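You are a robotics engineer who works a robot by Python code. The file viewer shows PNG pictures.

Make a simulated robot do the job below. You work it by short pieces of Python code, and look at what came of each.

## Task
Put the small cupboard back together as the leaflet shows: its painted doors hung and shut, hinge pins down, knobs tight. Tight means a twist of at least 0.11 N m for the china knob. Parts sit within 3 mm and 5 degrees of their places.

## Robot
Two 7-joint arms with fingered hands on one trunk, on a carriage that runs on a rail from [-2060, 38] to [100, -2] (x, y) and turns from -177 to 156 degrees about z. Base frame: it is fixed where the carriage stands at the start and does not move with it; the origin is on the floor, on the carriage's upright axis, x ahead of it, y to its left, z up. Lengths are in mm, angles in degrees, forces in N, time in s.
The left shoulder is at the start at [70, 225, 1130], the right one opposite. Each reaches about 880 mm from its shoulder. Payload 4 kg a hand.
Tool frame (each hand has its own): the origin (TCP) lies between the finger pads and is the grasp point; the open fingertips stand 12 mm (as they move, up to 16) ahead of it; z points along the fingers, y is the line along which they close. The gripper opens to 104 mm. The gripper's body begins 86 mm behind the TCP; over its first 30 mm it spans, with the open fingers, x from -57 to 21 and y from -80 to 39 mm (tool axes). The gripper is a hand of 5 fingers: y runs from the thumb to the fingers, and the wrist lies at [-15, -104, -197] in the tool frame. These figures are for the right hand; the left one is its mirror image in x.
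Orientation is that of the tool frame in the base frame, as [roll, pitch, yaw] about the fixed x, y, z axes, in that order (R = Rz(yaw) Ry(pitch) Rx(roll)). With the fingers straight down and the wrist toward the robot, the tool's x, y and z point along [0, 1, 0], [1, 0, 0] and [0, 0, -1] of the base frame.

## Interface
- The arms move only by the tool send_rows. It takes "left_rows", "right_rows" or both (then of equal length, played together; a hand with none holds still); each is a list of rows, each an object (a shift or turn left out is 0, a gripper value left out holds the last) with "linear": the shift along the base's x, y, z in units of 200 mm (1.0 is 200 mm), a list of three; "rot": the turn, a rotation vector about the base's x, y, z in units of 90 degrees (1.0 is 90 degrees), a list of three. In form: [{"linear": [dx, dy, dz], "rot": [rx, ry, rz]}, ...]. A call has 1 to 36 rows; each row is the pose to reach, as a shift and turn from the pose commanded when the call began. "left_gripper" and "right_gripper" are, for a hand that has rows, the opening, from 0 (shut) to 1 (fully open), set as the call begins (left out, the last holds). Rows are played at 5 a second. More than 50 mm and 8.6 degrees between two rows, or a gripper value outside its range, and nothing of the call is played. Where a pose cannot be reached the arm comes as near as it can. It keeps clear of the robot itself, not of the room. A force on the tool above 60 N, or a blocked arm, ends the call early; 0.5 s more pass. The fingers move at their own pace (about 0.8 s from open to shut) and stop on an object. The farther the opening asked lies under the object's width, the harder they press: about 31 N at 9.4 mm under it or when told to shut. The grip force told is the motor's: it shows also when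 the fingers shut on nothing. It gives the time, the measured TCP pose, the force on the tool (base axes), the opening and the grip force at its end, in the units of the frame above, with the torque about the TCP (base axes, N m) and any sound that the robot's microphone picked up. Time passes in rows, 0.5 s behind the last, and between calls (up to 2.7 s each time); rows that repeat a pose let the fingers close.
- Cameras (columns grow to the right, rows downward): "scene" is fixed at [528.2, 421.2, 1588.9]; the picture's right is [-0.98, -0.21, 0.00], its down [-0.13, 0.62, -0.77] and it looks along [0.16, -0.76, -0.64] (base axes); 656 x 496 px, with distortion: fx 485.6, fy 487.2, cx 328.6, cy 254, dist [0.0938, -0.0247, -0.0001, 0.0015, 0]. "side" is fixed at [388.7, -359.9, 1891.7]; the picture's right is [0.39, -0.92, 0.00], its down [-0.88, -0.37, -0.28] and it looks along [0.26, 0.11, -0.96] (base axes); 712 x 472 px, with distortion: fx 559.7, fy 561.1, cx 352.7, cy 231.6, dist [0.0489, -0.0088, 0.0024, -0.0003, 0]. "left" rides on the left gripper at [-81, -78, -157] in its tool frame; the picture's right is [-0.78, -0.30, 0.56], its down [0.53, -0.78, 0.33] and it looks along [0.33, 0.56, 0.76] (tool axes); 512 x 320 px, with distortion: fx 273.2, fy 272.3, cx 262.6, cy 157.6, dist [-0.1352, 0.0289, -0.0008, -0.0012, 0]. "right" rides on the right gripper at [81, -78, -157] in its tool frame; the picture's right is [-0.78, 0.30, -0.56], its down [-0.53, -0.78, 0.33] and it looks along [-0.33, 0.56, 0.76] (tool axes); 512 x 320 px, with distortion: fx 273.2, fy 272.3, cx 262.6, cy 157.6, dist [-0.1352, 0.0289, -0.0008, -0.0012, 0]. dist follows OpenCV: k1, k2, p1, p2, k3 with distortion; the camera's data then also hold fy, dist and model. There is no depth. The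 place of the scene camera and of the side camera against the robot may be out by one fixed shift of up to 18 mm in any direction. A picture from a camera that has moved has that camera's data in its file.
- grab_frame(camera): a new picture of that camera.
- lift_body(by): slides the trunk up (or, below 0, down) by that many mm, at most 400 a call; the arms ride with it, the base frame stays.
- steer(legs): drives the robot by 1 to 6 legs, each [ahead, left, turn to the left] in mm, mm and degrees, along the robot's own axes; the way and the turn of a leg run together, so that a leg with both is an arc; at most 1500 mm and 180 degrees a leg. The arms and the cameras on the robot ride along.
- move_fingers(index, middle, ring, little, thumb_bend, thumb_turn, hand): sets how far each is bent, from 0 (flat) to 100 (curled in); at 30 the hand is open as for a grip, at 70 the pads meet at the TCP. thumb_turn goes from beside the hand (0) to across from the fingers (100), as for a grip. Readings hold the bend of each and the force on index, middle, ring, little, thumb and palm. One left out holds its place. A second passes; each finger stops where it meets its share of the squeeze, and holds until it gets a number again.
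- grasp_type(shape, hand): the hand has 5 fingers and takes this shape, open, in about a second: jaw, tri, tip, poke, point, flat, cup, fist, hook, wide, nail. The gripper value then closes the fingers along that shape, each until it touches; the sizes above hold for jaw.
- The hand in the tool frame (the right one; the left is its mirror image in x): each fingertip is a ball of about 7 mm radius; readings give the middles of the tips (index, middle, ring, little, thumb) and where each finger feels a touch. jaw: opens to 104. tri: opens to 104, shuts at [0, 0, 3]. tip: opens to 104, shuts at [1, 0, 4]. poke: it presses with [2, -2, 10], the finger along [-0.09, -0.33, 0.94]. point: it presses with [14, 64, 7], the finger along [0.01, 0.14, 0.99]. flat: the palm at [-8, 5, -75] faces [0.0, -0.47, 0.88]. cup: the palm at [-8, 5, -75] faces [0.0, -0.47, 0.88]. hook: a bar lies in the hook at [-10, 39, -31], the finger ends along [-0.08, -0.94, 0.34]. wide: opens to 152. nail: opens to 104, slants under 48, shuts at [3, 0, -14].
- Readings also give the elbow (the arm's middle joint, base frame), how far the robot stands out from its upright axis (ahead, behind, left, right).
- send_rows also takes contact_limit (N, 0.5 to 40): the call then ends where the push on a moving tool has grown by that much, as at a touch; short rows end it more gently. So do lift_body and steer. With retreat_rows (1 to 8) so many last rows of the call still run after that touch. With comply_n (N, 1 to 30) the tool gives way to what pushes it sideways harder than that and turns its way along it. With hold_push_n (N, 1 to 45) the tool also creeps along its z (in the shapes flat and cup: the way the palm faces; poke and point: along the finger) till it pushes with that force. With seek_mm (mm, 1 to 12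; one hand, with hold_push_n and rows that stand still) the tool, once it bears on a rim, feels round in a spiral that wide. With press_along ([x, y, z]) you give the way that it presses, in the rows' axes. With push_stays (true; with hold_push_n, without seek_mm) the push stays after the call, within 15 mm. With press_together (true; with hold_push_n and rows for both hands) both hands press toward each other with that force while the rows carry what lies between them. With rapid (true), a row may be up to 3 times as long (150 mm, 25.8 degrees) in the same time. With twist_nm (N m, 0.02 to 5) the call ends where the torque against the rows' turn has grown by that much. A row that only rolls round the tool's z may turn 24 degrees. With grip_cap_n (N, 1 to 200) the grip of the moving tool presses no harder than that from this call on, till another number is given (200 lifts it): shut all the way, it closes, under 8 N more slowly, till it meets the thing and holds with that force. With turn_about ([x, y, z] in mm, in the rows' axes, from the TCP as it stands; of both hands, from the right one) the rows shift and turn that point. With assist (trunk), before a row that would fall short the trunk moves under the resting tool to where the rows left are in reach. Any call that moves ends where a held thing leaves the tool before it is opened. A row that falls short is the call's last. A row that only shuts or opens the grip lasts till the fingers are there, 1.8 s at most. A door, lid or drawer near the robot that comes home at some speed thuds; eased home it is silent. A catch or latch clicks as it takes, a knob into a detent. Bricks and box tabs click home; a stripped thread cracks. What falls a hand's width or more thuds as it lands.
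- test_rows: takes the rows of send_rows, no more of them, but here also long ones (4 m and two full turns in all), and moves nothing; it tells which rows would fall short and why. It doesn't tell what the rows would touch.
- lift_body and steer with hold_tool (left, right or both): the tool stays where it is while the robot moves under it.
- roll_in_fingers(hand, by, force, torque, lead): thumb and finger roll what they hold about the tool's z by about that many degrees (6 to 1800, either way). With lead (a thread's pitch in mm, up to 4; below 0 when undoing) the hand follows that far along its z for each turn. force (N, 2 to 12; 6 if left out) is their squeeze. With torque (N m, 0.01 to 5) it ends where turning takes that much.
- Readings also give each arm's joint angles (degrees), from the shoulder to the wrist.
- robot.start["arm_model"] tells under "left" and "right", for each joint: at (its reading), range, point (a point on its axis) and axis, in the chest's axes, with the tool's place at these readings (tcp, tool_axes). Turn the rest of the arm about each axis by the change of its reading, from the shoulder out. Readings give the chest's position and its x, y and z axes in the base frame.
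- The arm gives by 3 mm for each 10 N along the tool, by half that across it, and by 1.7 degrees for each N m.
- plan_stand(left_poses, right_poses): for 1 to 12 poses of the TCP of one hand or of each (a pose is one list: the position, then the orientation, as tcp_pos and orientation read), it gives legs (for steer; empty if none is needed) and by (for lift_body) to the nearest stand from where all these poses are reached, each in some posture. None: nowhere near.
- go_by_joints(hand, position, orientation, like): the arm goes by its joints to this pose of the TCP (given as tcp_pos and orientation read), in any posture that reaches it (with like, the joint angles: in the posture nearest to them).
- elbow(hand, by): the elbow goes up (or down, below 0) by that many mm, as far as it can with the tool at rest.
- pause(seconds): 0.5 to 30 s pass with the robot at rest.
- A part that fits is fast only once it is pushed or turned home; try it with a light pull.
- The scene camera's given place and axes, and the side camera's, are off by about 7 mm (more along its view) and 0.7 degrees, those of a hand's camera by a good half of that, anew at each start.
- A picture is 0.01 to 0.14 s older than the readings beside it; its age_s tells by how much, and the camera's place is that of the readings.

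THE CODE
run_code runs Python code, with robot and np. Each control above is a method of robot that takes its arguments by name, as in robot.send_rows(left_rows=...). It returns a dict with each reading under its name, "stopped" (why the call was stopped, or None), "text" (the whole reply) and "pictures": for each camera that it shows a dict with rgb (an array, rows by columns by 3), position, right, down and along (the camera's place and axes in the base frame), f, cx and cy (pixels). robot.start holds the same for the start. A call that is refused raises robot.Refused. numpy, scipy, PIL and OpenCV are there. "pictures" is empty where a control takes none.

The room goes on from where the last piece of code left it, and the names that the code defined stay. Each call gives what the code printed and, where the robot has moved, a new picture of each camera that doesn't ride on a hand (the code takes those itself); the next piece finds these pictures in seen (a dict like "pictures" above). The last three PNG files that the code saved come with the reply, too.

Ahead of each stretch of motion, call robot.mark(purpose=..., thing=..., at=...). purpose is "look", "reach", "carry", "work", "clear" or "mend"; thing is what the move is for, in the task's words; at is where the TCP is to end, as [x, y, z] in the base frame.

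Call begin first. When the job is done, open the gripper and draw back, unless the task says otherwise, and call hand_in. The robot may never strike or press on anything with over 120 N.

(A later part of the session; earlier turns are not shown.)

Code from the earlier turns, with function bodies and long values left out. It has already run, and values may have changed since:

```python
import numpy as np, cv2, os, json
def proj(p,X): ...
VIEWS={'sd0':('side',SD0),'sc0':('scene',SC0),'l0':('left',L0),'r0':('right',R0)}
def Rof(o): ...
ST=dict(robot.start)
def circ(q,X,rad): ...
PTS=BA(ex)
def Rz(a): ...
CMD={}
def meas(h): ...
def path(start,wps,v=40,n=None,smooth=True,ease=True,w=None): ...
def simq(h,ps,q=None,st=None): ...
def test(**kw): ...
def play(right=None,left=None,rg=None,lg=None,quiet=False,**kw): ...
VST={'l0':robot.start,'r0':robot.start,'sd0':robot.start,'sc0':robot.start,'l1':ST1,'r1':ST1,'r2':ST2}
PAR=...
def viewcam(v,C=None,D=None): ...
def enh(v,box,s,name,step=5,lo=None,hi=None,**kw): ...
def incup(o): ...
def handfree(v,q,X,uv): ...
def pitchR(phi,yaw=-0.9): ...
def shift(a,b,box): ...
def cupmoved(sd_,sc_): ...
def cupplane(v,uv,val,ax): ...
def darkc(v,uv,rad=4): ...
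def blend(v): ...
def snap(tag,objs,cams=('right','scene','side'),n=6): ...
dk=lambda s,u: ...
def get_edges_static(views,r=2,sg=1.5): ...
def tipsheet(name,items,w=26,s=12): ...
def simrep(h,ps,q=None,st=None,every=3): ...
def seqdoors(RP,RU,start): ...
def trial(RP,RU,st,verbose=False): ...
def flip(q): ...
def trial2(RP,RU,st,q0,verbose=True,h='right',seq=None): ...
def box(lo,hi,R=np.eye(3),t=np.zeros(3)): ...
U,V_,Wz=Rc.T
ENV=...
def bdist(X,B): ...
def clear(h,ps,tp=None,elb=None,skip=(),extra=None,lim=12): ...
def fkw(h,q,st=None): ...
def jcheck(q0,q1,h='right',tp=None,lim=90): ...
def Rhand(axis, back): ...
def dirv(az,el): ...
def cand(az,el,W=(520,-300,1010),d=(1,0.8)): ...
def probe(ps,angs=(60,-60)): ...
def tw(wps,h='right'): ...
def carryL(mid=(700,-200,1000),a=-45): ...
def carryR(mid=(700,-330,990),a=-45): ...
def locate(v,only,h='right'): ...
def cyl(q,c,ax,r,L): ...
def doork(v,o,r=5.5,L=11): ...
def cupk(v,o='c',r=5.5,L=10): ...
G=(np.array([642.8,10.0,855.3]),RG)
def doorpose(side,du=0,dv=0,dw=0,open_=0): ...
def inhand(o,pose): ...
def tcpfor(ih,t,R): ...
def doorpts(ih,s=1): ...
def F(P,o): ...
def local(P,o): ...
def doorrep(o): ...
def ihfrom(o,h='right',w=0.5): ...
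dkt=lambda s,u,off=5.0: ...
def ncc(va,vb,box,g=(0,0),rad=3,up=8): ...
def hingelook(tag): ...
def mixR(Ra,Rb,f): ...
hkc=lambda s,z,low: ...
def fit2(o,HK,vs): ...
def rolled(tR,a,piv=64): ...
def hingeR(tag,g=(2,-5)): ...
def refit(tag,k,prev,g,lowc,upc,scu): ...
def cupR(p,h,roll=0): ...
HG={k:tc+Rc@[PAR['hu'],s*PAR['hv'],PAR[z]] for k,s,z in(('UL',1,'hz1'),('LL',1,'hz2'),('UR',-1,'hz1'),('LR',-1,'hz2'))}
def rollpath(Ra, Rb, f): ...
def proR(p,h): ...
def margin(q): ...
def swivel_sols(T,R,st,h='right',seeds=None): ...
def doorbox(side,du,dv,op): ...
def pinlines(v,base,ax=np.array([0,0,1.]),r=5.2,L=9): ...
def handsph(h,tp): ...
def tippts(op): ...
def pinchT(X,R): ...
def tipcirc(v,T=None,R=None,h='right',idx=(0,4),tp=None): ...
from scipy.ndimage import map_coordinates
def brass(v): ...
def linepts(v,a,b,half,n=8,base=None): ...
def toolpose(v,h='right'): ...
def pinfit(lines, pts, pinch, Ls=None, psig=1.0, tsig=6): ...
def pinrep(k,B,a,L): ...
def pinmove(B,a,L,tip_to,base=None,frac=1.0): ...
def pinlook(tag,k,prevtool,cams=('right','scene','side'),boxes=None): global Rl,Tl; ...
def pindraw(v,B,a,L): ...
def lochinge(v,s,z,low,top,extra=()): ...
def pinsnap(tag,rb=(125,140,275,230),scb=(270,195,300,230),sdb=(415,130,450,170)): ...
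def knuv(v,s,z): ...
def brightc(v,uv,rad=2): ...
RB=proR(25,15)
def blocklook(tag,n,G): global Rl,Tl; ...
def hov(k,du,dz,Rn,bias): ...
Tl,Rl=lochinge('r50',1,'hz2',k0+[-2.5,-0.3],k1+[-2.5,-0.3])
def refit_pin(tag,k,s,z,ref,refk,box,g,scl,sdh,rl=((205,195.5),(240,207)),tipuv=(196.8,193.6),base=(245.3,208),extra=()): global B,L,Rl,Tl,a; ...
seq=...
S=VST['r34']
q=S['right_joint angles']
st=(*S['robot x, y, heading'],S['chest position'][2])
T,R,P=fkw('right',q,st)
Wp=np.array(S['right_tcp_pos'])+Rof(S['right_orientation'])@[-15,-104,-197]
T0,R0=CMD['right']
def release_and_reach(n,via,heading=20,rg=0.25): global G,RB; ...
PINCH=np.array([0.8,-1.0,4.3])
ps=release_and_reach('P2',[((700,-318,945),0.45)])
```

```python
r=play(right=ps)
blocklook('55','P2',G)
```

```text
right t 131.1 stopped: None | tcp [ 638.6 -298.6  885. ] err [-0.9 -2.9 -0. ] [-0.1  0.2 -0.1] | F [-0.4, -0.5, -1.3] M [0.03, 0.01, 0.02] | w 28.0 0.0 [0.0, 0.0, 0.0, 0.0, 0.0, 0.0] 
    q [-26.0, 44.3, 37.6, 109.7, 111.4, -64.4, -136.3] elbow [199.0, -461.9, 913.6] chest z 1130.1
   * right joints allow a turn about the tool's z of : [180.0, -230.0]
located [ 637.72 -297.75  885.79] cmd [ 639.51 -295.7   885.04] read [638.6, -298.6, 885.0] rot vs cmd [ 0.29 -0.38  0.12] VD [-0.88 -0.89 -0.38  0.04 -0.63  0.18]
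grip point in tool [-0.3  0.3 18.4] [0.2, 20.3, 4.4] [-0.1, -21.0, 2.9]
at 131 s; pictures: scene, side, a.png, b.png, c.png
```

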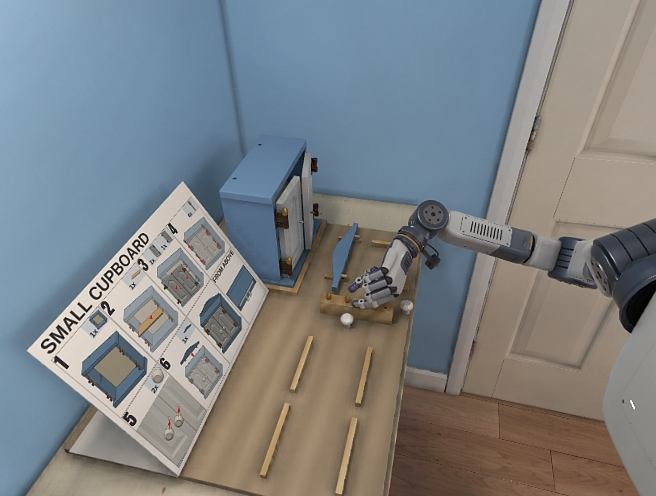

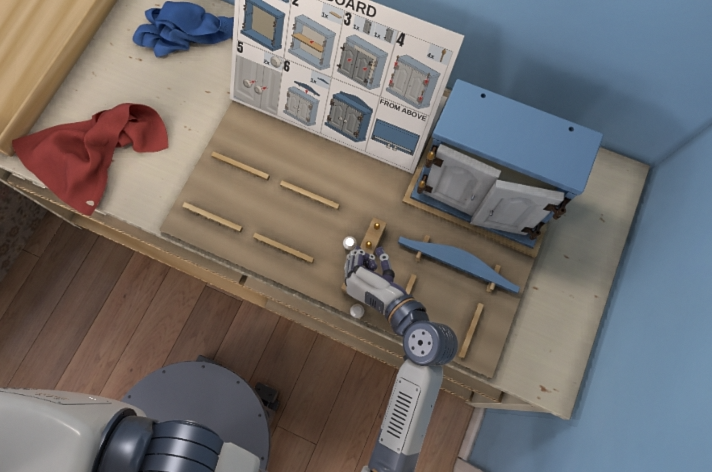

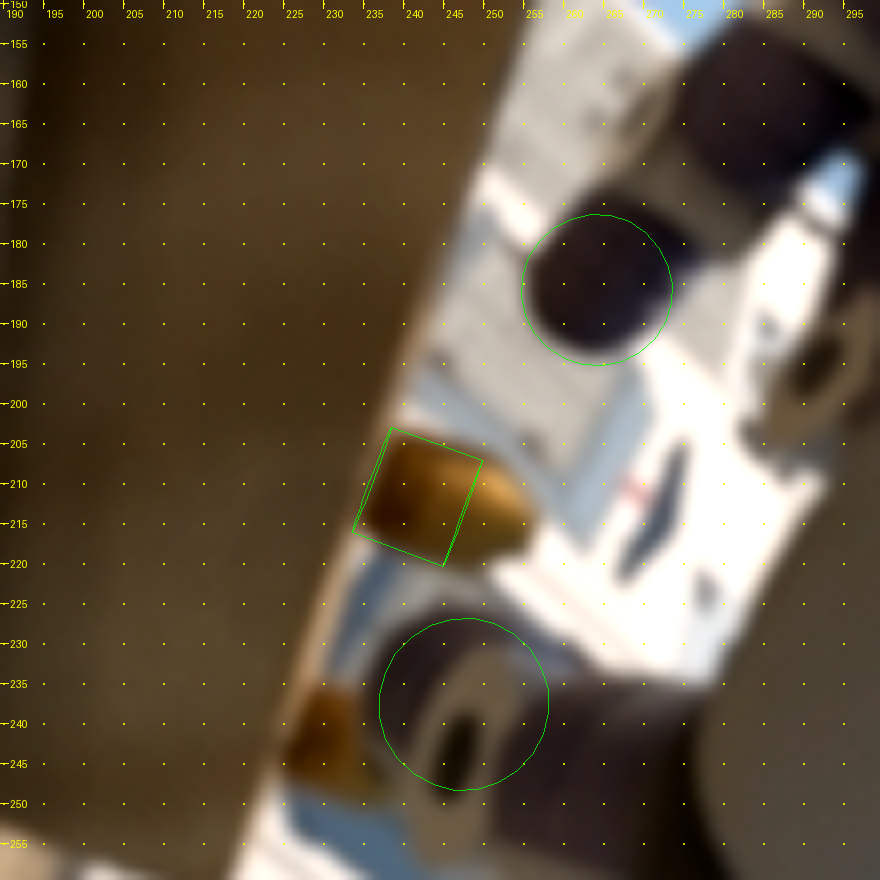

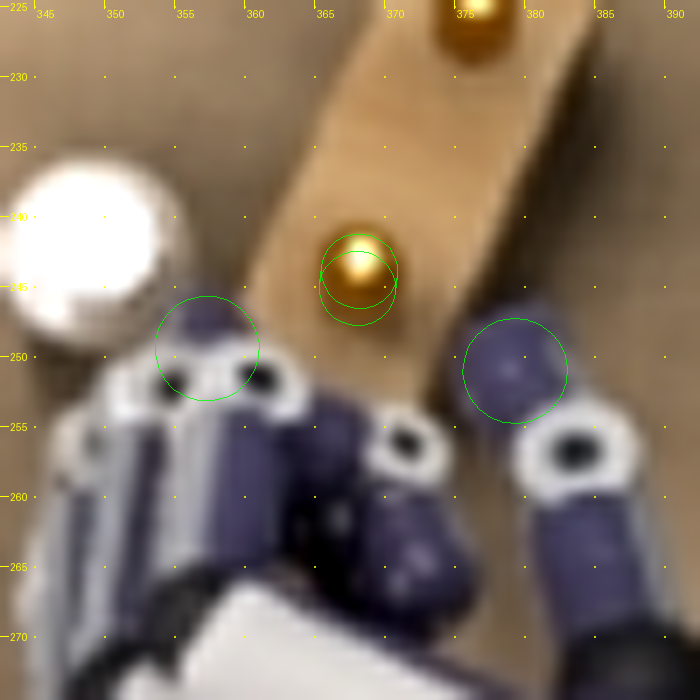

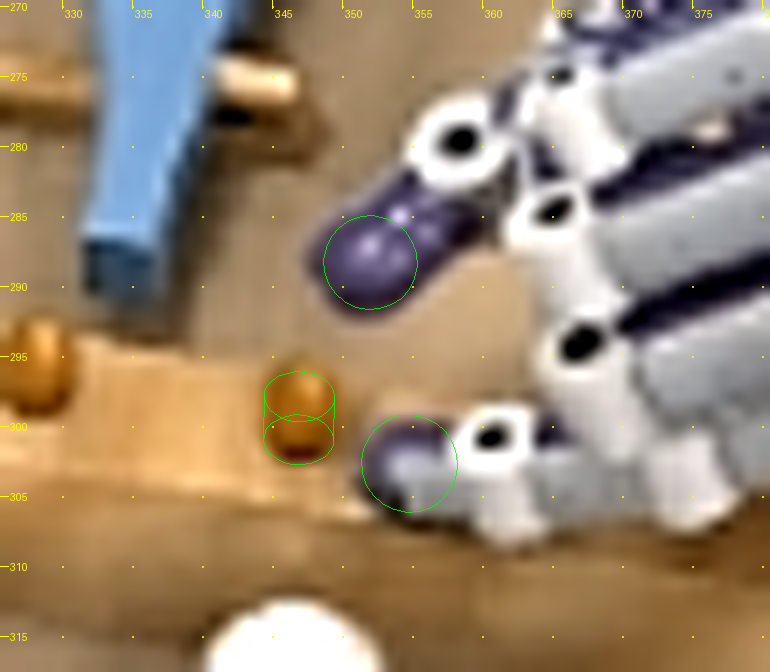

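```python
Tl=Tl+[0.8,0.4,-0.2]
d=G+[0,0,0.3]-(Tl+Rl@PINCH); print(d)
T0,R0=CMD['right']; R1=mixR(R0,RB@Rl.T@R0,0.5)
r=play(right=path((T0,R0),[(T0+d,R1)],n=3,ease=False),contact_limit=3)
blocklook('56','P2',G)
```

```text
[11.19812084  5.34666052 -4.34056806]
right t 132.2 stopped: None | tcp [ 651.8 -291.8  880.2] err [ 1.1 -1.4 -0.5] [ 0.   0.1 -0. ] | F [-0.3, 0.5, -0.3] M [0.01, 0.0, 0.02] | w 28.0 0.1 [0.0, 0.0, 0.0, 0.1, 0.1, 0.1] 
    q [-23.6, 45.2, 34.7, 108.4, 110.6, -63.3, -136.0] elbow [211.7, -464.3, 910.6] chest z 1130.1
   * right joints allow a turn about the tool's z of : [180.0, -210.0]
located [ 651.41 -290.98  882.46] cmd [ 650.71 -290.36  880.7 ] read [651.8, -291.8, 880.2] rot vs cmd [ 0.48 -0.44  0.17] VD [-0.04  0.15 -0.04  0.07 -0.67  0.12]
grip point in tool [ 3.  -1.4  3.2] [0.2, 20.3, 4.4] [-0.1, -21.0, 2.9]
at 132 s; pictures: scene, side, a.png, b.png, c.png
```

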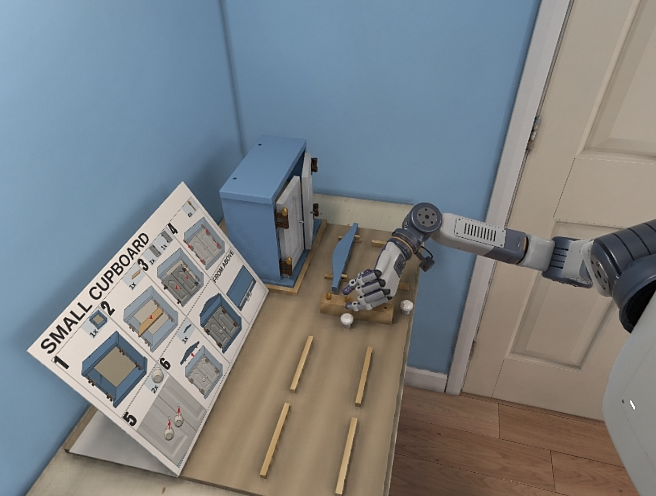

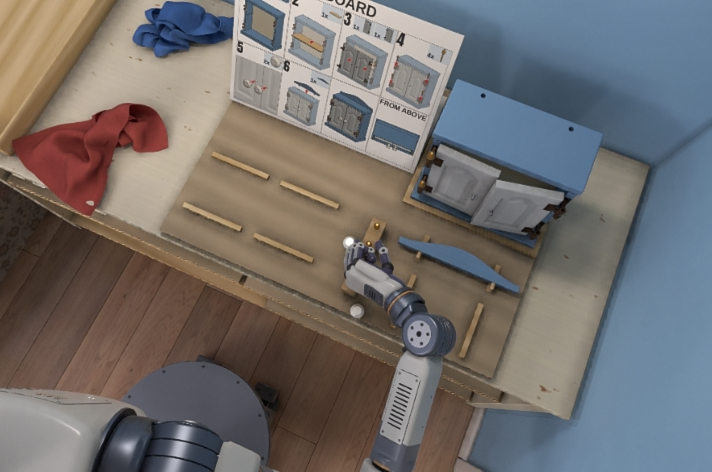

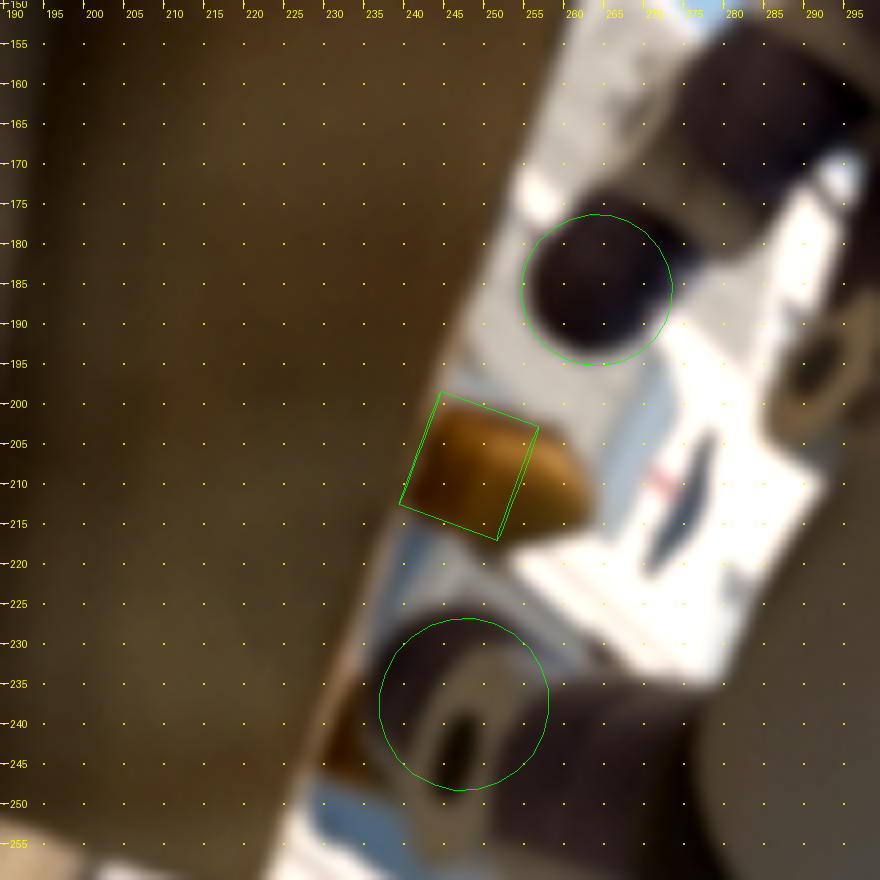

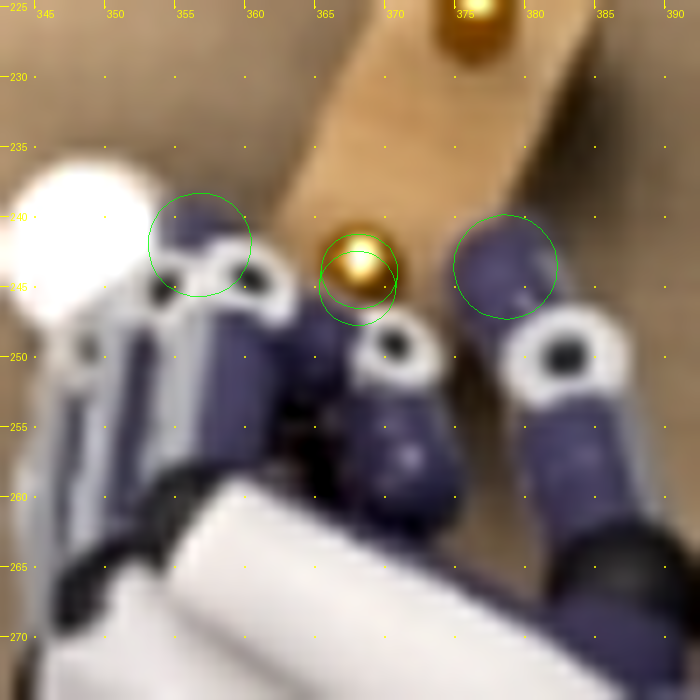

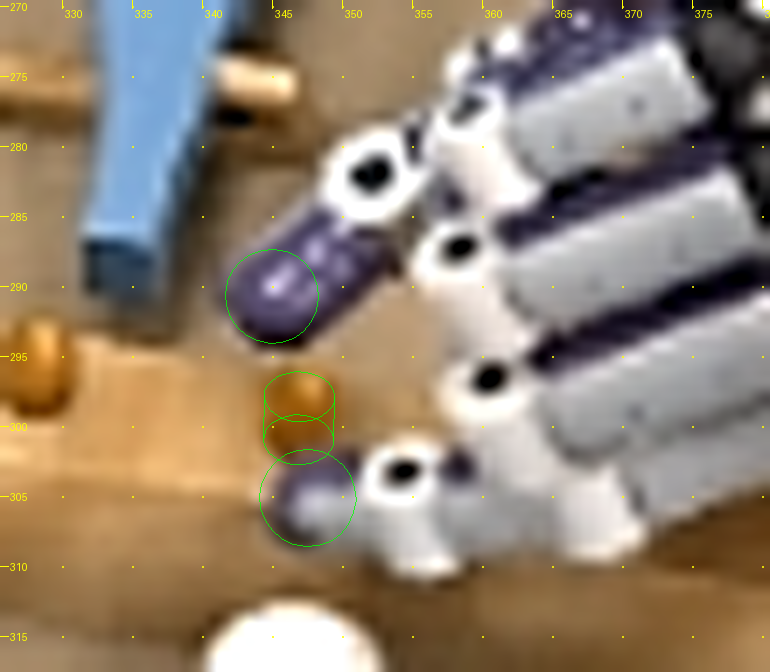

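```python
T0,R0=CMD['right']; hd=R0[:,2]*[1,1,0]; hd/=np.linalg.norm(hd)
r=play(right=[(T0-1.2*hd-[0,0,1.0],R0)],quiet=True)
T0,R0=CMD['right']
r=play(right=[(T0,R0)]*4,rg=0.0,grip_cap_n=10)
print(ST['right_fingertips'])
assert min(ST['right_finger forces'][0],ST['right_finger forces'][4])>6
vs=snap('57','ck',cams=('right',)); enh('r57',(190,150,300,260),8,'a.png')
PINCH=np.array([0.8,-1.2,4.6])
RH_R=Rz(-15)@R0; Rnom=proR(25,5)
bias=np.array([1.0,0.5,-3.0])
up=[(T0+[0,0,z],R0) for z in(3,9,17,26,36,46)]
top=(hov('UR',-2,17,Rnom,bias),RH_R); end=(hov('UR',-2,9,Rnom,bias),RH_R)
ps=up+path(up[-1],[(T0+[8,-25,90],Rz(-2)@R0),(top[0]+[-45,25,-8],Rz(2)@RH_R),top],v=38)+path(top,[end],n=2,ease=False)
pinpts=np.array([PINCH+R0.T@[0,0,-z] for z in(-9,10,25,44)])
sq=simq('right',ps)
print(len(ps),clear('right',ps[6:],extra=pinpts,lim=15),sq[-1][0].round(0),sq[-1][2][5].round(0)); test(right=ps)
```

```text
right t 135.1 stopped: None | tcp [ 650.5 -292.1  878.7] err [ 0.9 -1.3 -1. ] [ 0. -0. -0.] | F [-0.4, 1.1, 0.2] M [0.0, 0.01, -0.01] | w 8.5 9.9 [8.2, 0.0, 0.0, 0.1, 7.5, 0.0] 
    q [-23.8, 45.0, 34.9, 108.3, 110.6, -63.5, -136.2] elbow [211.7, -460.7, 910.8] chest z 1130.1
   * left_mean force : [0.05, -0.06, 0.04]
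   * right_mean force : [-0.03, 0.04, 0.25]
   * right_touch : [[0.9, 4.0, 5.4], None, None, None, [-0.3, -7.5, 3.7]]
   * right joints allow a turn about the tool's z of : [180.0, -210.0]
[[0.9, 8.5, 3.6], [-9.1, -3.2, -56.5], [-24.2, -6.0, -64.0], [-36.7, -6.2, -70.1], [-0.1, -13.0, 3.3]]
20 {'pins': (8.3, 'held', 0), 'h-1hz1': (5.3, 'held', 13), 'wallR': (14.2, 'cuff', 13), 'doorRs': (11.8, 'held', 11)} [  49.   78.  -11.   42.  122.  -85. -143.] [ 620. -688. 1187.]
every row is in reach
right fingertips at the last pose, as now bent (base frame): [[786.0, -562.0, 1087.0], [737.0, -578.0, 1122.0], [737.0, -581.0, 1139.0], [737.0, -581.0, 1152.0], [788.0, -584.0, 1088.0]]
at 135 s; pictures: scene, side, a.png
```

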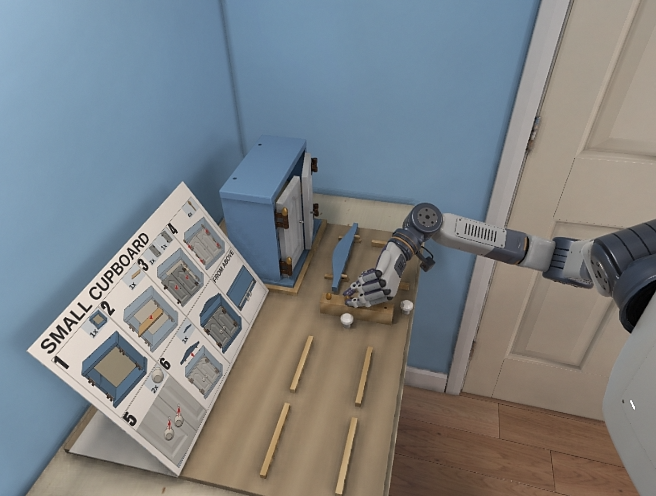

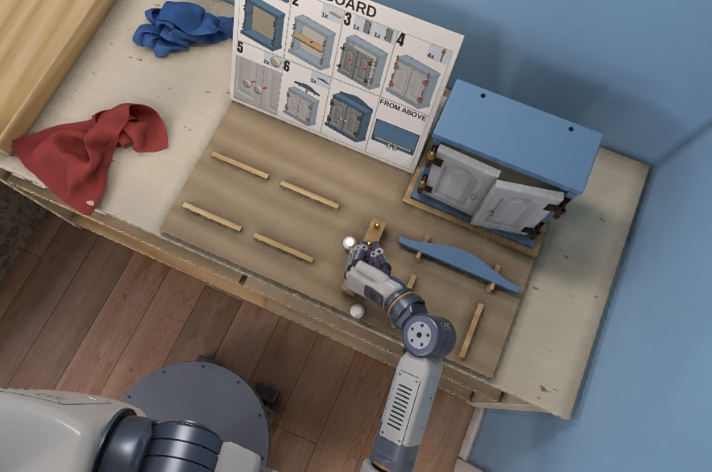

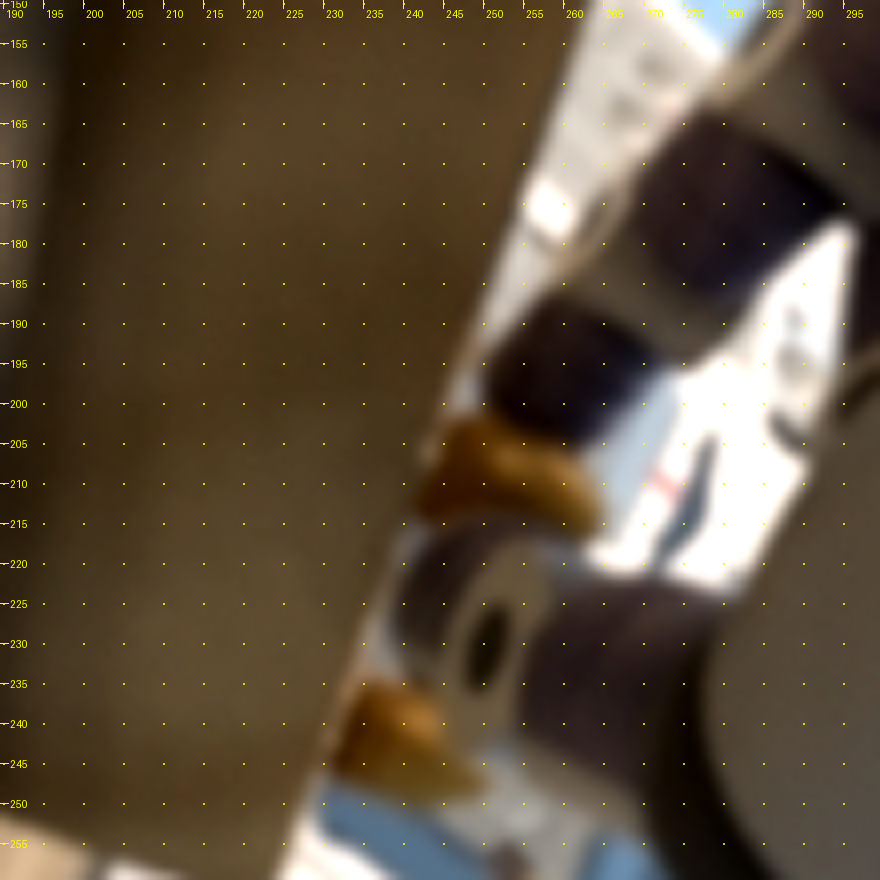

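```python
robot.mark(purpose='carry',thing='hinge pin',at=[float(x) for x in hov('UR',0,-36,Rnom,0)])
r=play(right=ps)
pinsnap('58',rb=(125,130,275,230),scb=(300,135,330,175),sdb=(548,183,583,223))
```

```text
right t 139.8 stopped: None | tcp [ 785.9 -569.4 1088.3] err [ 3.   0.1 -0.9] [0.  0.2 0.2] | F [0.2, -0.4, -0.2] M [-0.03, 0.0, -0.04] | w 8.1 10.3 [7.8, 0.1, 0.1, 0.0, 7.6, 0.0] 
    q [-36.5, 97.6, 35.0, 41.2, 163.7, -76.5, -155.3] elbow [354.1, -516.5, 1168.5] chest z 1130.6
   * right_touch : [[1.2, 3.7, 4.6], None, None, None, [-0.4, -7.3, 3.5]]
   * right joints allow a turn about the tool's z of : [10.0, -40.0]
at 140 s; pictures: scene, side, a.png, b.png, c.png
```

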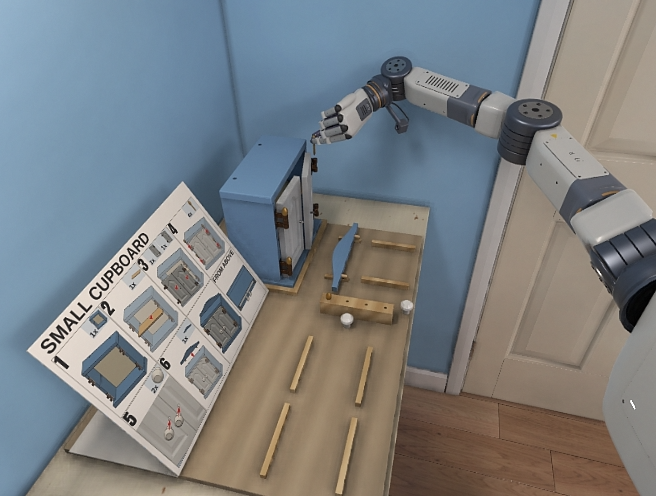

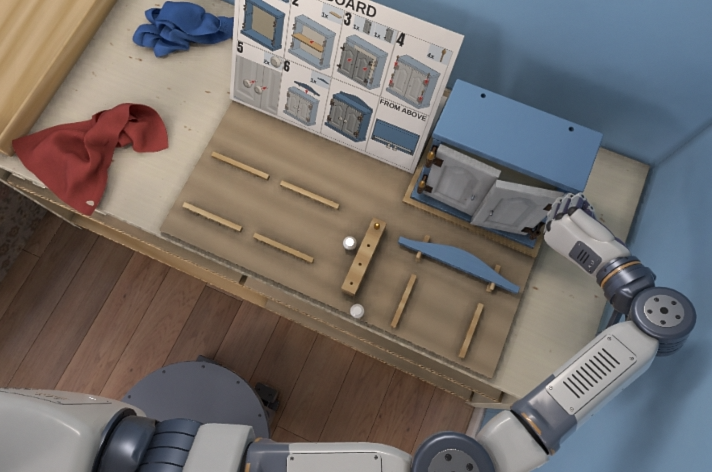

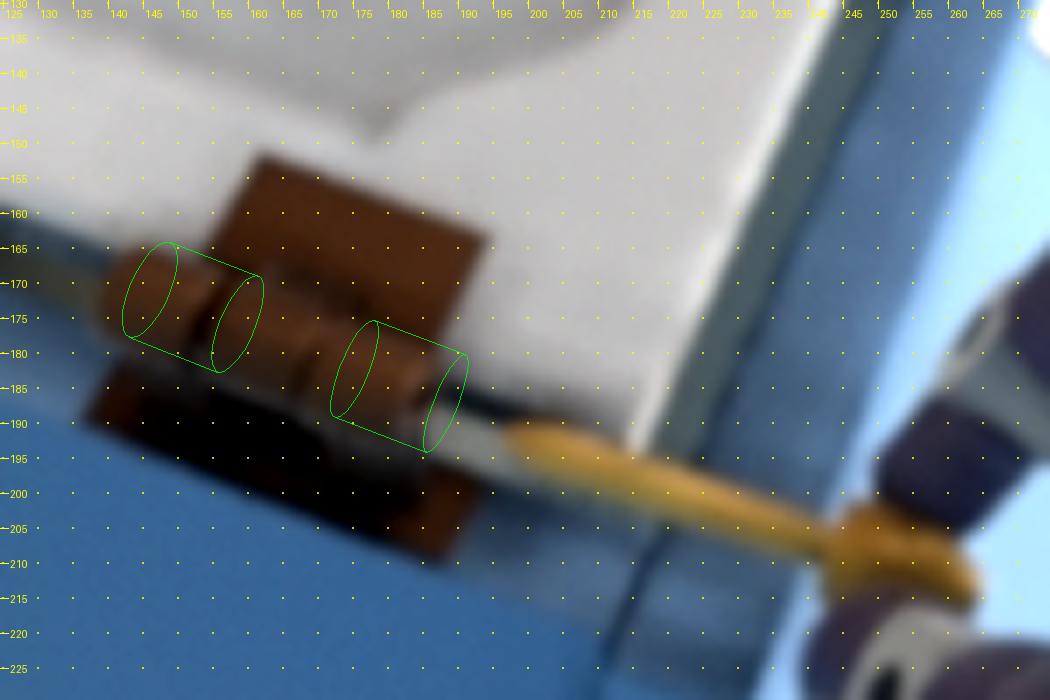

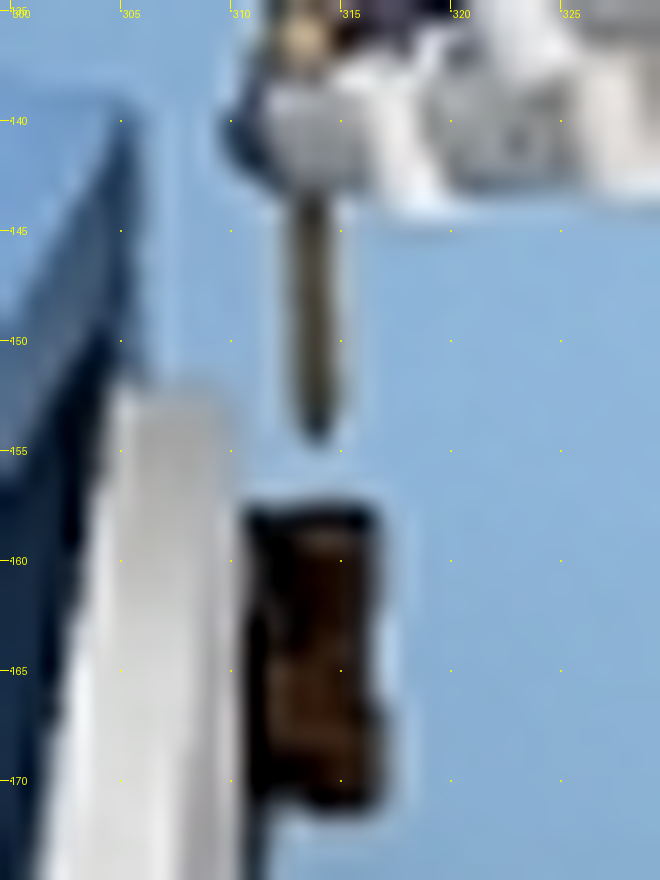

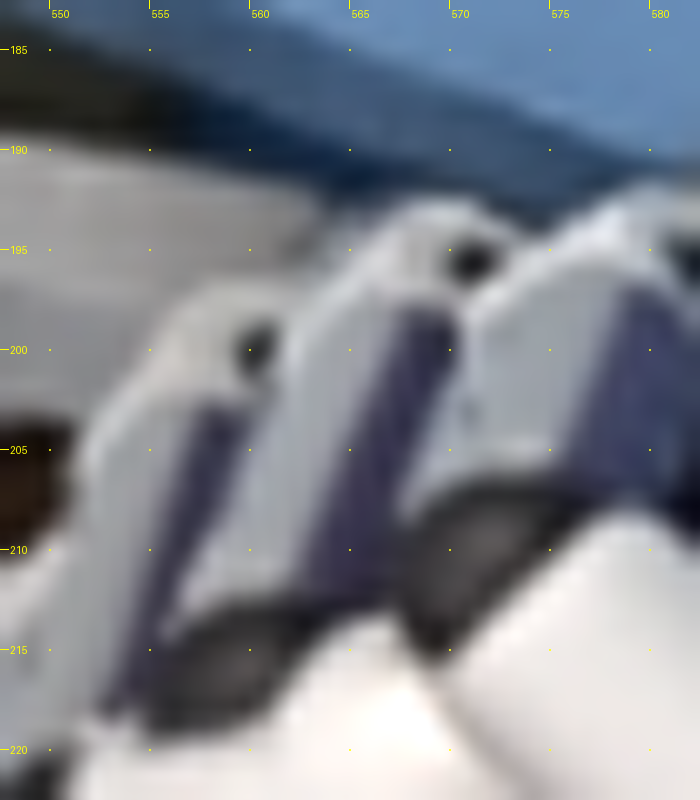

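```python
def darkline(v,x0,ys,half=3.0):
    g=VIEWS[v][1]['rgb'].astype(float)[...,2]; out=[]
    for y in ys:
        s=np.linspace(x0-half,x0+half,61); val=map_coordinates(g,[np.full(61,y),s],order=1); i=val.argmin()
        l=(val[i]+val[:i].max())/2; r_=(val[i]+val[i:].max())/2
        k=np.where(val[:i]>l)[0][-1]; a_=np.interp(l,val[[k+1,k]],s[[k+1,k]]); k=i+np.where(val[i:]>r_)[0][0]; b_=np.interp(r_,val[[k-1,k]],s[[k-1,k]])
        out.append([(a_+b_)/2,y])
    return np.array(out)
k0,k1=knuv('r58',-1,'hz1'); print(k0,k1)
REFK=(k0+[-3.0,-0.7],k1+[-3.0,-0.7])
Tl,Rl=lochinge('r58',-1,'hz1',*REFK); print(Tl)
ln={'r58':linepts('r58',(204,193.3),(240,206.5),7),'sc58':darkline('sc58',313.9,range(145,153))}
pts=[('r58',None,(196.3,190.8),0.7),('r58',0,(244.3,208),1.0),('sc58',None,(314,154.8),0.5)]
B,a,L,res=pinfit(ln,pts,Tl+Rl@PINCH,psig=1.5,Ls=36,tsig=6); pinrep('UR',B,a,L); print(res,ln['sc58'].round(2))
enh('r58',(135,155,235,210),10,'a.png',lines=cupk('r58',r=5.25)+pindraw('r58',B,a,L),lo=10,hi=90)
enh('sc58',(305,140,323,174),26,'b.png',lines=cupk('sc58',r=5.25)+pindraw('sc58',B,a,L),lo=10,hi=170)
enh('sc0',(305,150,323,174),26,'c.png',lines=cupk('sc0',r=5.25),lo=10,hi=170)
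```

```text
[152.28488377 173.42620393] [181.76867749 184.74658559]
r58 [ 1.79  0.46  0.47  0.01 -0.05  0.01]

pts>0.8px []
[ 784.40654247 -568.98036481 1091.3121949 ]
tip [0.96 0.16 8.14] head base [ 0.77  0.96 44.13] lean (du,dv per height, deg) [-0.29  1.28] L 36
[-0.1  0.3  0.7 -0.1 -0.3 -0.1 -0.  -0.1 -0.  -0.1 -0.1 -0.1  0.  -0.  -0.1  0.1 -0.3  0.4  0.2 -0.1 -0.2  0.1  0.2  0.   0.  -0.   0.2  0. ] [[313.57 145.  ]
 [313.59 146.  ]
 [313.62 147.  ]
 [313.63 148.  ]
 [313.72 149.  ]
 [313.74 150.  ]
 [313.75 151.  ]
 [313.86 152.  ]]
at 140 s; pictures: a.png, b.png, c.png
```

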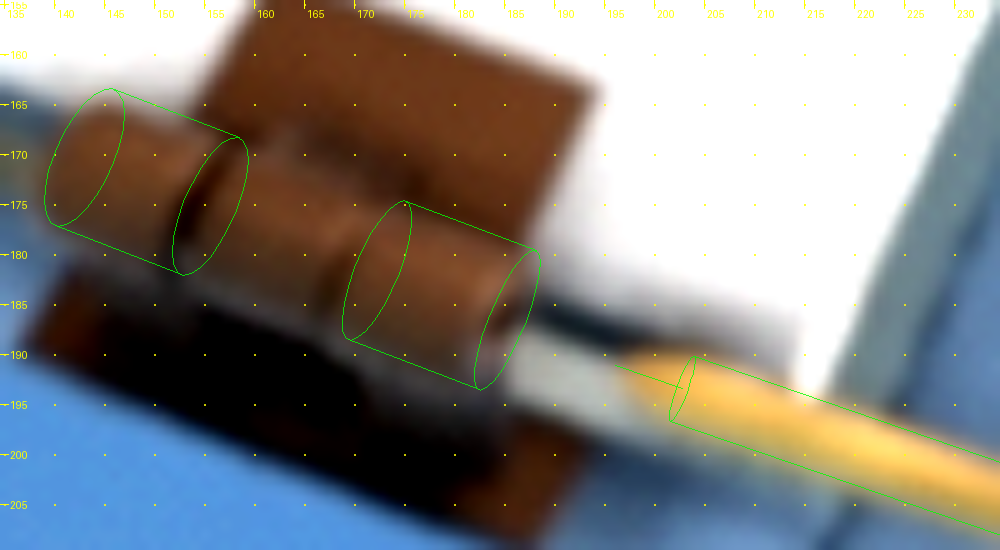

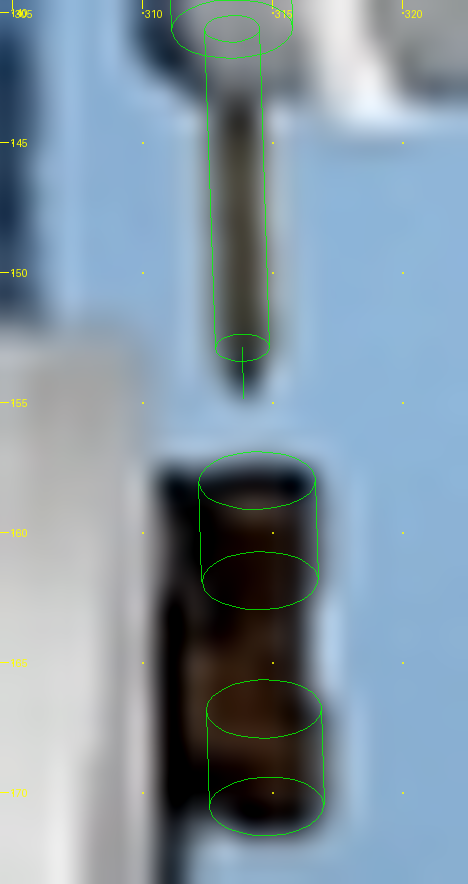

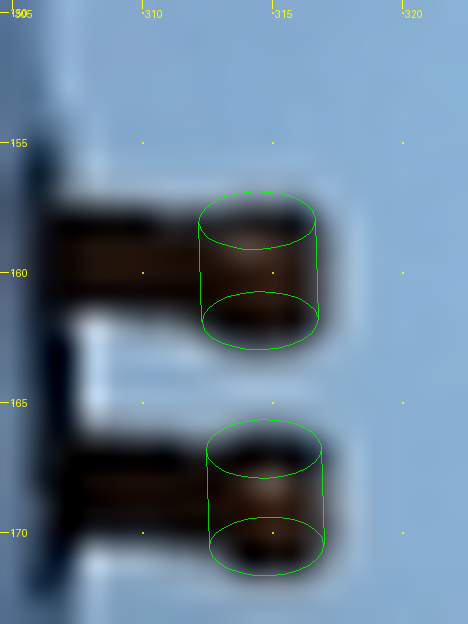

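```python
T0,R0=CMD['right']
ps=[(T0+f*(-0.7*U-0.3*V_)-z*Wz,R0) for f,z in((0.6,2.5),(1,5.2),(1,6.8))]
robot.mark(purpose='work',thing='hinge pin',at=[float(x) for x in T0-44*Wz])
r=play(right=ps)
vs=snap('59','c')
def fitR(tag,k,z,ref,refk,box,g,scx,scy,rl=((204,193.3),(240,206.5)),tipuv=(196.3,190.8),base=(244.3,208)):
    global Tl,Rl,B,a,L
    d,sc=ncc('r'+ref,'r'+tag,box,g,rad=7); print('knuckle shift',d,sc)
    Tl,Rl=lochinge('r'+tag,-1,z,refk[0]+d,refk[1]+d)
    ln={'r'+tag:linepts('r'+tag,*rl,7)}
    if scy is not None: ln['sc'+tag]=darkline('sc'+tag,scx,scy)
    pts=[('r'+tag,None,tipuv,0.7),('r'+tag,0,base,1.0)]
    B,a,L,res=pinfit(ln,pts,Tl+Rl@PINCH,psig=1.5,Ls=36,tsig=6); pinrep(k,B,a,L); print(res)
    enh('r'+tag,(145,160,235,215),11,'a.png',lines=cupk('r'+tag,r=5.25)+pindraw('r'+tag,B,a,L),lo=10,hi=110)
    w=proj(viewcam('sc'+tag),HG[k])[0].astype(int)
    enh('sc'+tag,(w[0]-9,w[1]-18,w[0]+9,w[1]+16),26,'b.png',lines=cupk('sc'+tag,r=5.25)+pindraw('sc'+tag,B,a,L),lo=10,hi=170)
    return d
d=fitR('59','UR','hz1','58',REFK,(140,163,184,203),(9,3),314.1,range(147,155))
```

```text
right t 140.7 stopped: None | tcp [ 783.6 -568.9 1083.4] err [1.4 0.9 1. ] [0.  0.2 0.2] | F [-0.3, -0.3, -1.1] M [0.0, -0.02, 0.0] | w 8.1 10.1 [7.9, 0.0, 0.0, 0.0, 7.5, 0.0] 
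    q [-36.7, 97.0, 34.9, 41.7, 163.7, -76.1, -155.8] elbow [354.1, -517.5, 1164.4] chest z 1130.6
   * right_touch : [[0.5, 3.5, 5.0], None, None, None, [0.9, -5.9, 3.6]]
   * right joints allow a turn about the tool's z of : [10.0, -40.0]
knuckle shift [8.5   3.875] 0.993
r59 [ 0.9   0.36  0.16  0.01 -0.03  0.01]

pts>0.8px []
tip [-0.43  0.09  1.75] head base [-0.58  0.63 37.75] lean (du,dv per height, deg) [-0.24  0.86] L 36
[-0.3  0.3  0.   0.1  0.1  0.1 -0.1 -0.3 -0.4  0.   0.  -0.  -0.   0.1  0.1  0.1 -0.1  0.1  0.1 -0.1  0.2 -0.   0.  -0.   0.1  0. ]
at 141 s; pictures: scene, side, a.png, b.png
```

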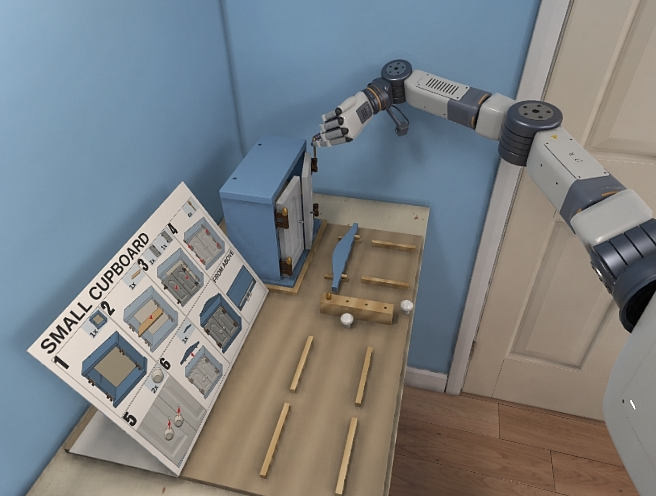

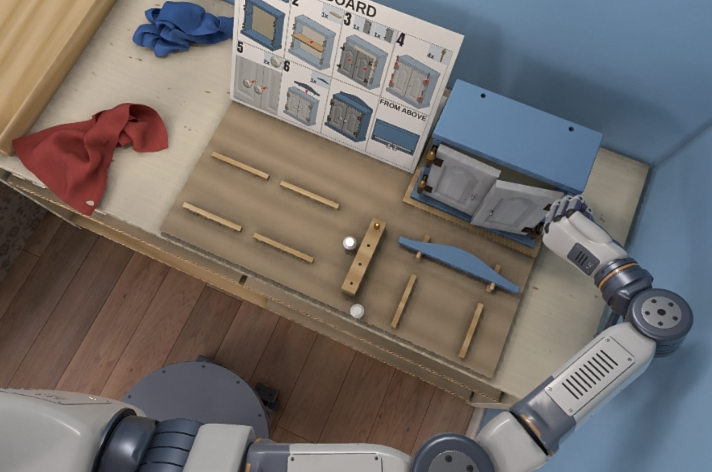

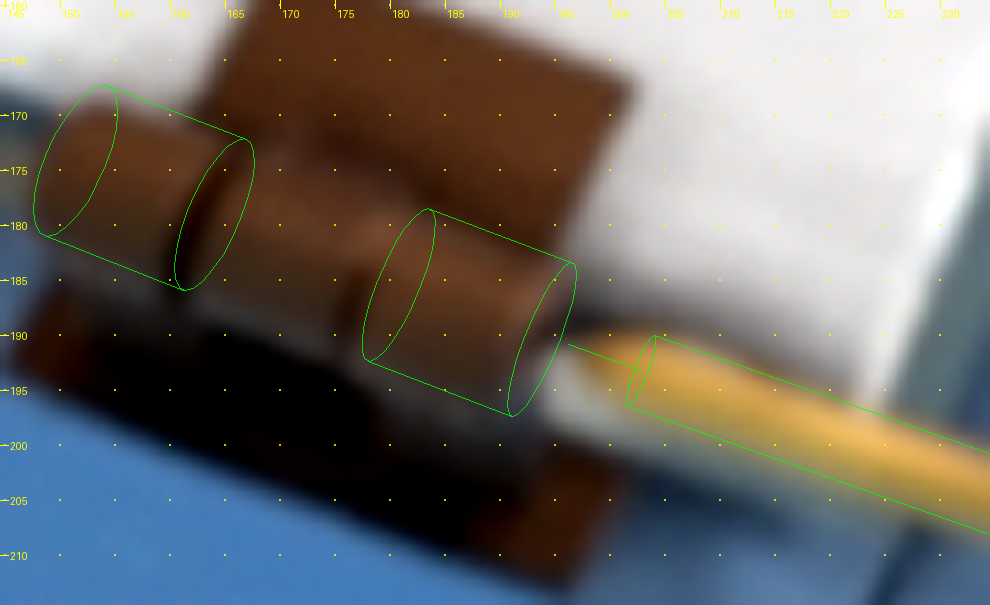

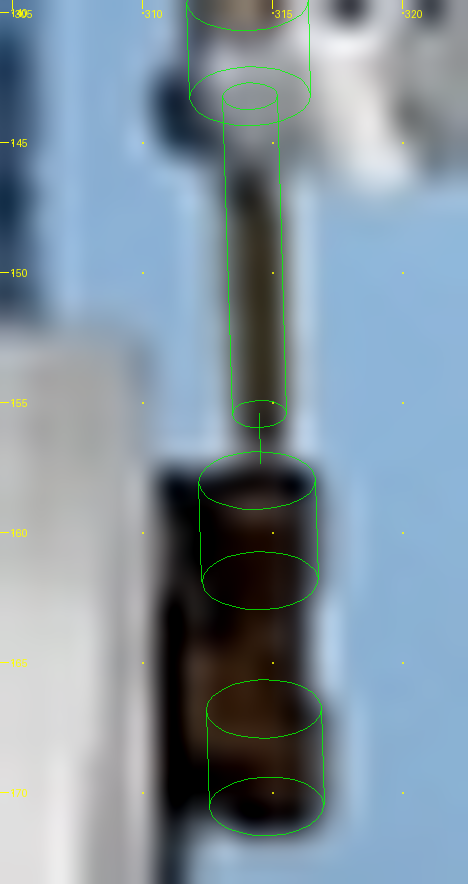

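```python
T0,R0=CMD['right']
ps=[(T0+f*(0.1*U-0.2*V_)-z*Wz,R0) for f,z in((1,1.5),(1,3.5),(1,6))]
r=play(right=ps)
vs=snap('60','c')
d=fitR('60','UR','hz1','58',REFK,(140,163,178,203),(17,6),314.3,range(149,156),rl=((208,194.7),(240,206.5)))
```

```text
right t 141.8 stopped: None | tcp [ 784.4 -571.6 1077.5] err [ 2.1 -1.6  1.1] [0.  0.2 0.2] | F [0.5, 0.3, 0.0] M [-0.01, -0.01, 0.01] | w 8.1 9.8 [7.9, 0.0, 0.0, 0.1, 7.6, 0.0] 
    q [-37.8, 96.9, 34.7, 41.6, 164.9, -75.9, -156.8] elbow [355.3, -514.6, 1163.1] chest z 1130.6
   * right_touch : [[0.4, 3.5, 4.9], None, None, None, [0.5, -6.4, 4.0]]
   * right joints allow a turn about the tool's z of : [10.0, -30.0]
knuckle shift [16.75   5.875] 0.987
r60 [ 1.14 -0.71  0.08 -0.02 -0.03  0.  ]

pts>0.8px []
tip [-0.28 -0.63 -4.29] head base [-0.41 -0.25 31.7 ] lean (du,dv per height, deg) [-0.22  0.6 ] L 36
[-0.2 -0.3 -0.   0.4  0.2  0.5  0.  -0.6 -0.  -0.1  0.  -0.   0.   0.1  0.  -0.1 -0.1  0.1  0.   0.1 -0.2  0.  -0.   0.1  0. ]
at 142 s; pictures: scene, side, a.png, b.png
```

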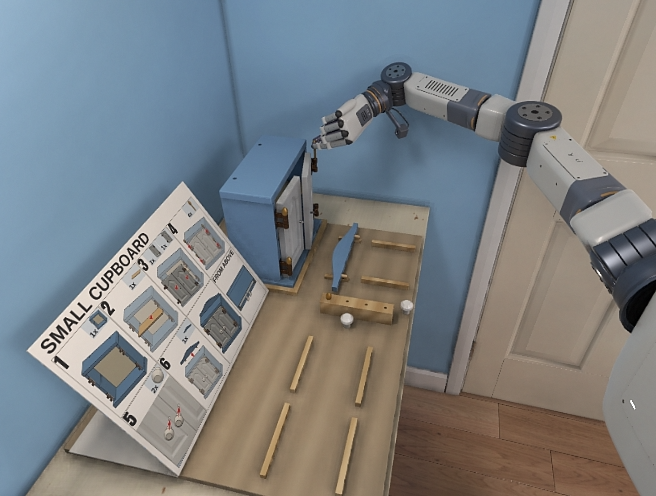

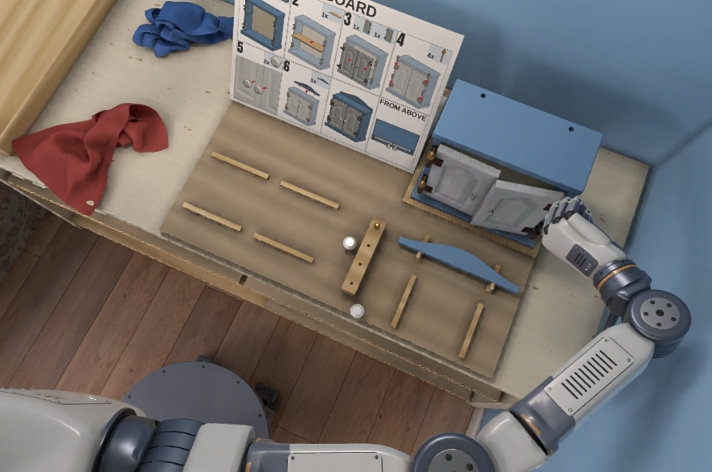

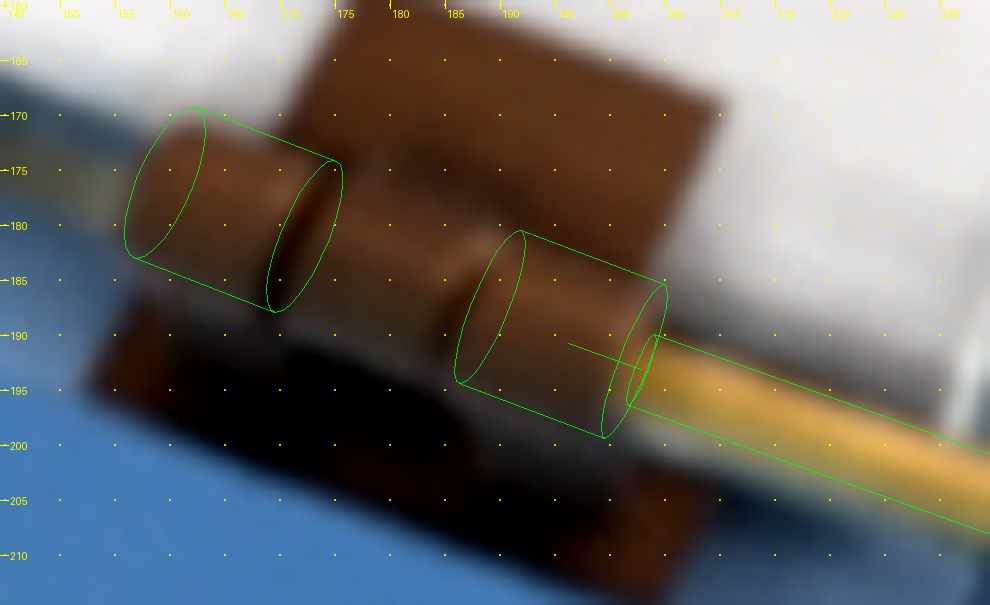

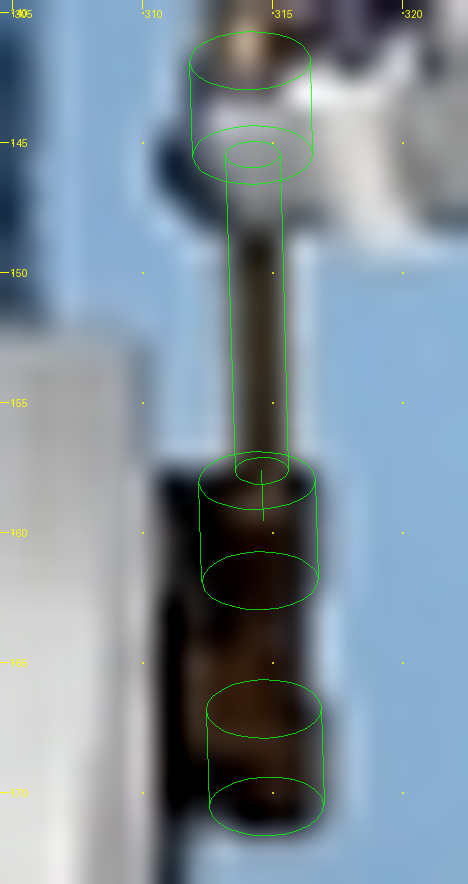

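```python
T0,R0=CMD['right']
seq=[(-0.4,-0.1,-2),(-0.9,-0.3,-4.3),(-1.3,-0.4,-6.3),(-1.3,-0.4,-7.8),(-1.3,-0.4,-9.3),(-1.1,-0.3,-11.3),(-0.7,0,-14),(-0.3,0.2,-17),(-0.1,0.3,-19.5),(0,0.3,-22),(0,0.3,-25),(0,0.3,-28),(0,0.3,-30.5),(0,0.3,-32.4)]
ps=[(T0+du*U+dv*V_+dz*Wz,R0) for du,dv,dz in seq]
test(right=ps)
r=play(right=ps,contact_limit=6)
print(ST['right_fingertips'],'went',(T0-meas('right')[0]))
vs=snap('61','c')
enh('r61',(165,160,285,245),8,'a.png',lo=10,hi=130)
enh('sc61',(295,140,335,220),11,'b.png',lo=10,hi=170)
print(cupmoved(VIEWS['sd61'][1]['rgb'],VIEWS['sc61'][1]['rgb']))
```

```text
every row is in reach
right fingertips at the last pose, as now bent (base frame): [[786.0, -563.0, 1042.0], [735.0, -577.0, 1077.0], [736.0, -579.0, 1095.0], [736.0, -580.0, 1108.0], [786.0, -583.0, 1042.0]]
right t 145.0 stopped: None | tcp [ 783.1 -571.  1045.9] err [ 0.8 -1.3  1.9] [-0.  -0.  -0.1] | F [1.6, -2.4, 4.5] M [-0.02, -0.04, -0.03] | w 8.2 10.2 [5.8, 0.0, 0.0, 0.0, 8.5, 0.0] 
    q [-51.8, 94.7, 47.1, 42.9, 165.1, -74.1, -159.5] elbow [349.5, -519.8, 1146.8] chest z 1130.6
   * right_touch : [[1.8, 2.5, 4.3], None, None, None, [0.7, -7.9, 4.5]]
   * right joints allow a turn about the tool's z of : [0.0, -30.0]
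[[1.8, 7.7, 3.3], [-9.2, -2.4, -58.0], [-25.3, -3.9, -65.0], [-37.1, -5.1, -70.2], [1.0, -12.6, 3.0]] went [-0.8303336   0.99774483 30.50482605]
[(array([ 0.09, -0.34], dtype=float32), 0.96), (array([ 0.15, -0.3 ], dtype=float32), 0.956), (array([-0.58,  0.07], dtype=float32), 0.948)]
at 145 s; pictures: scene, side, a.png, b.png
```

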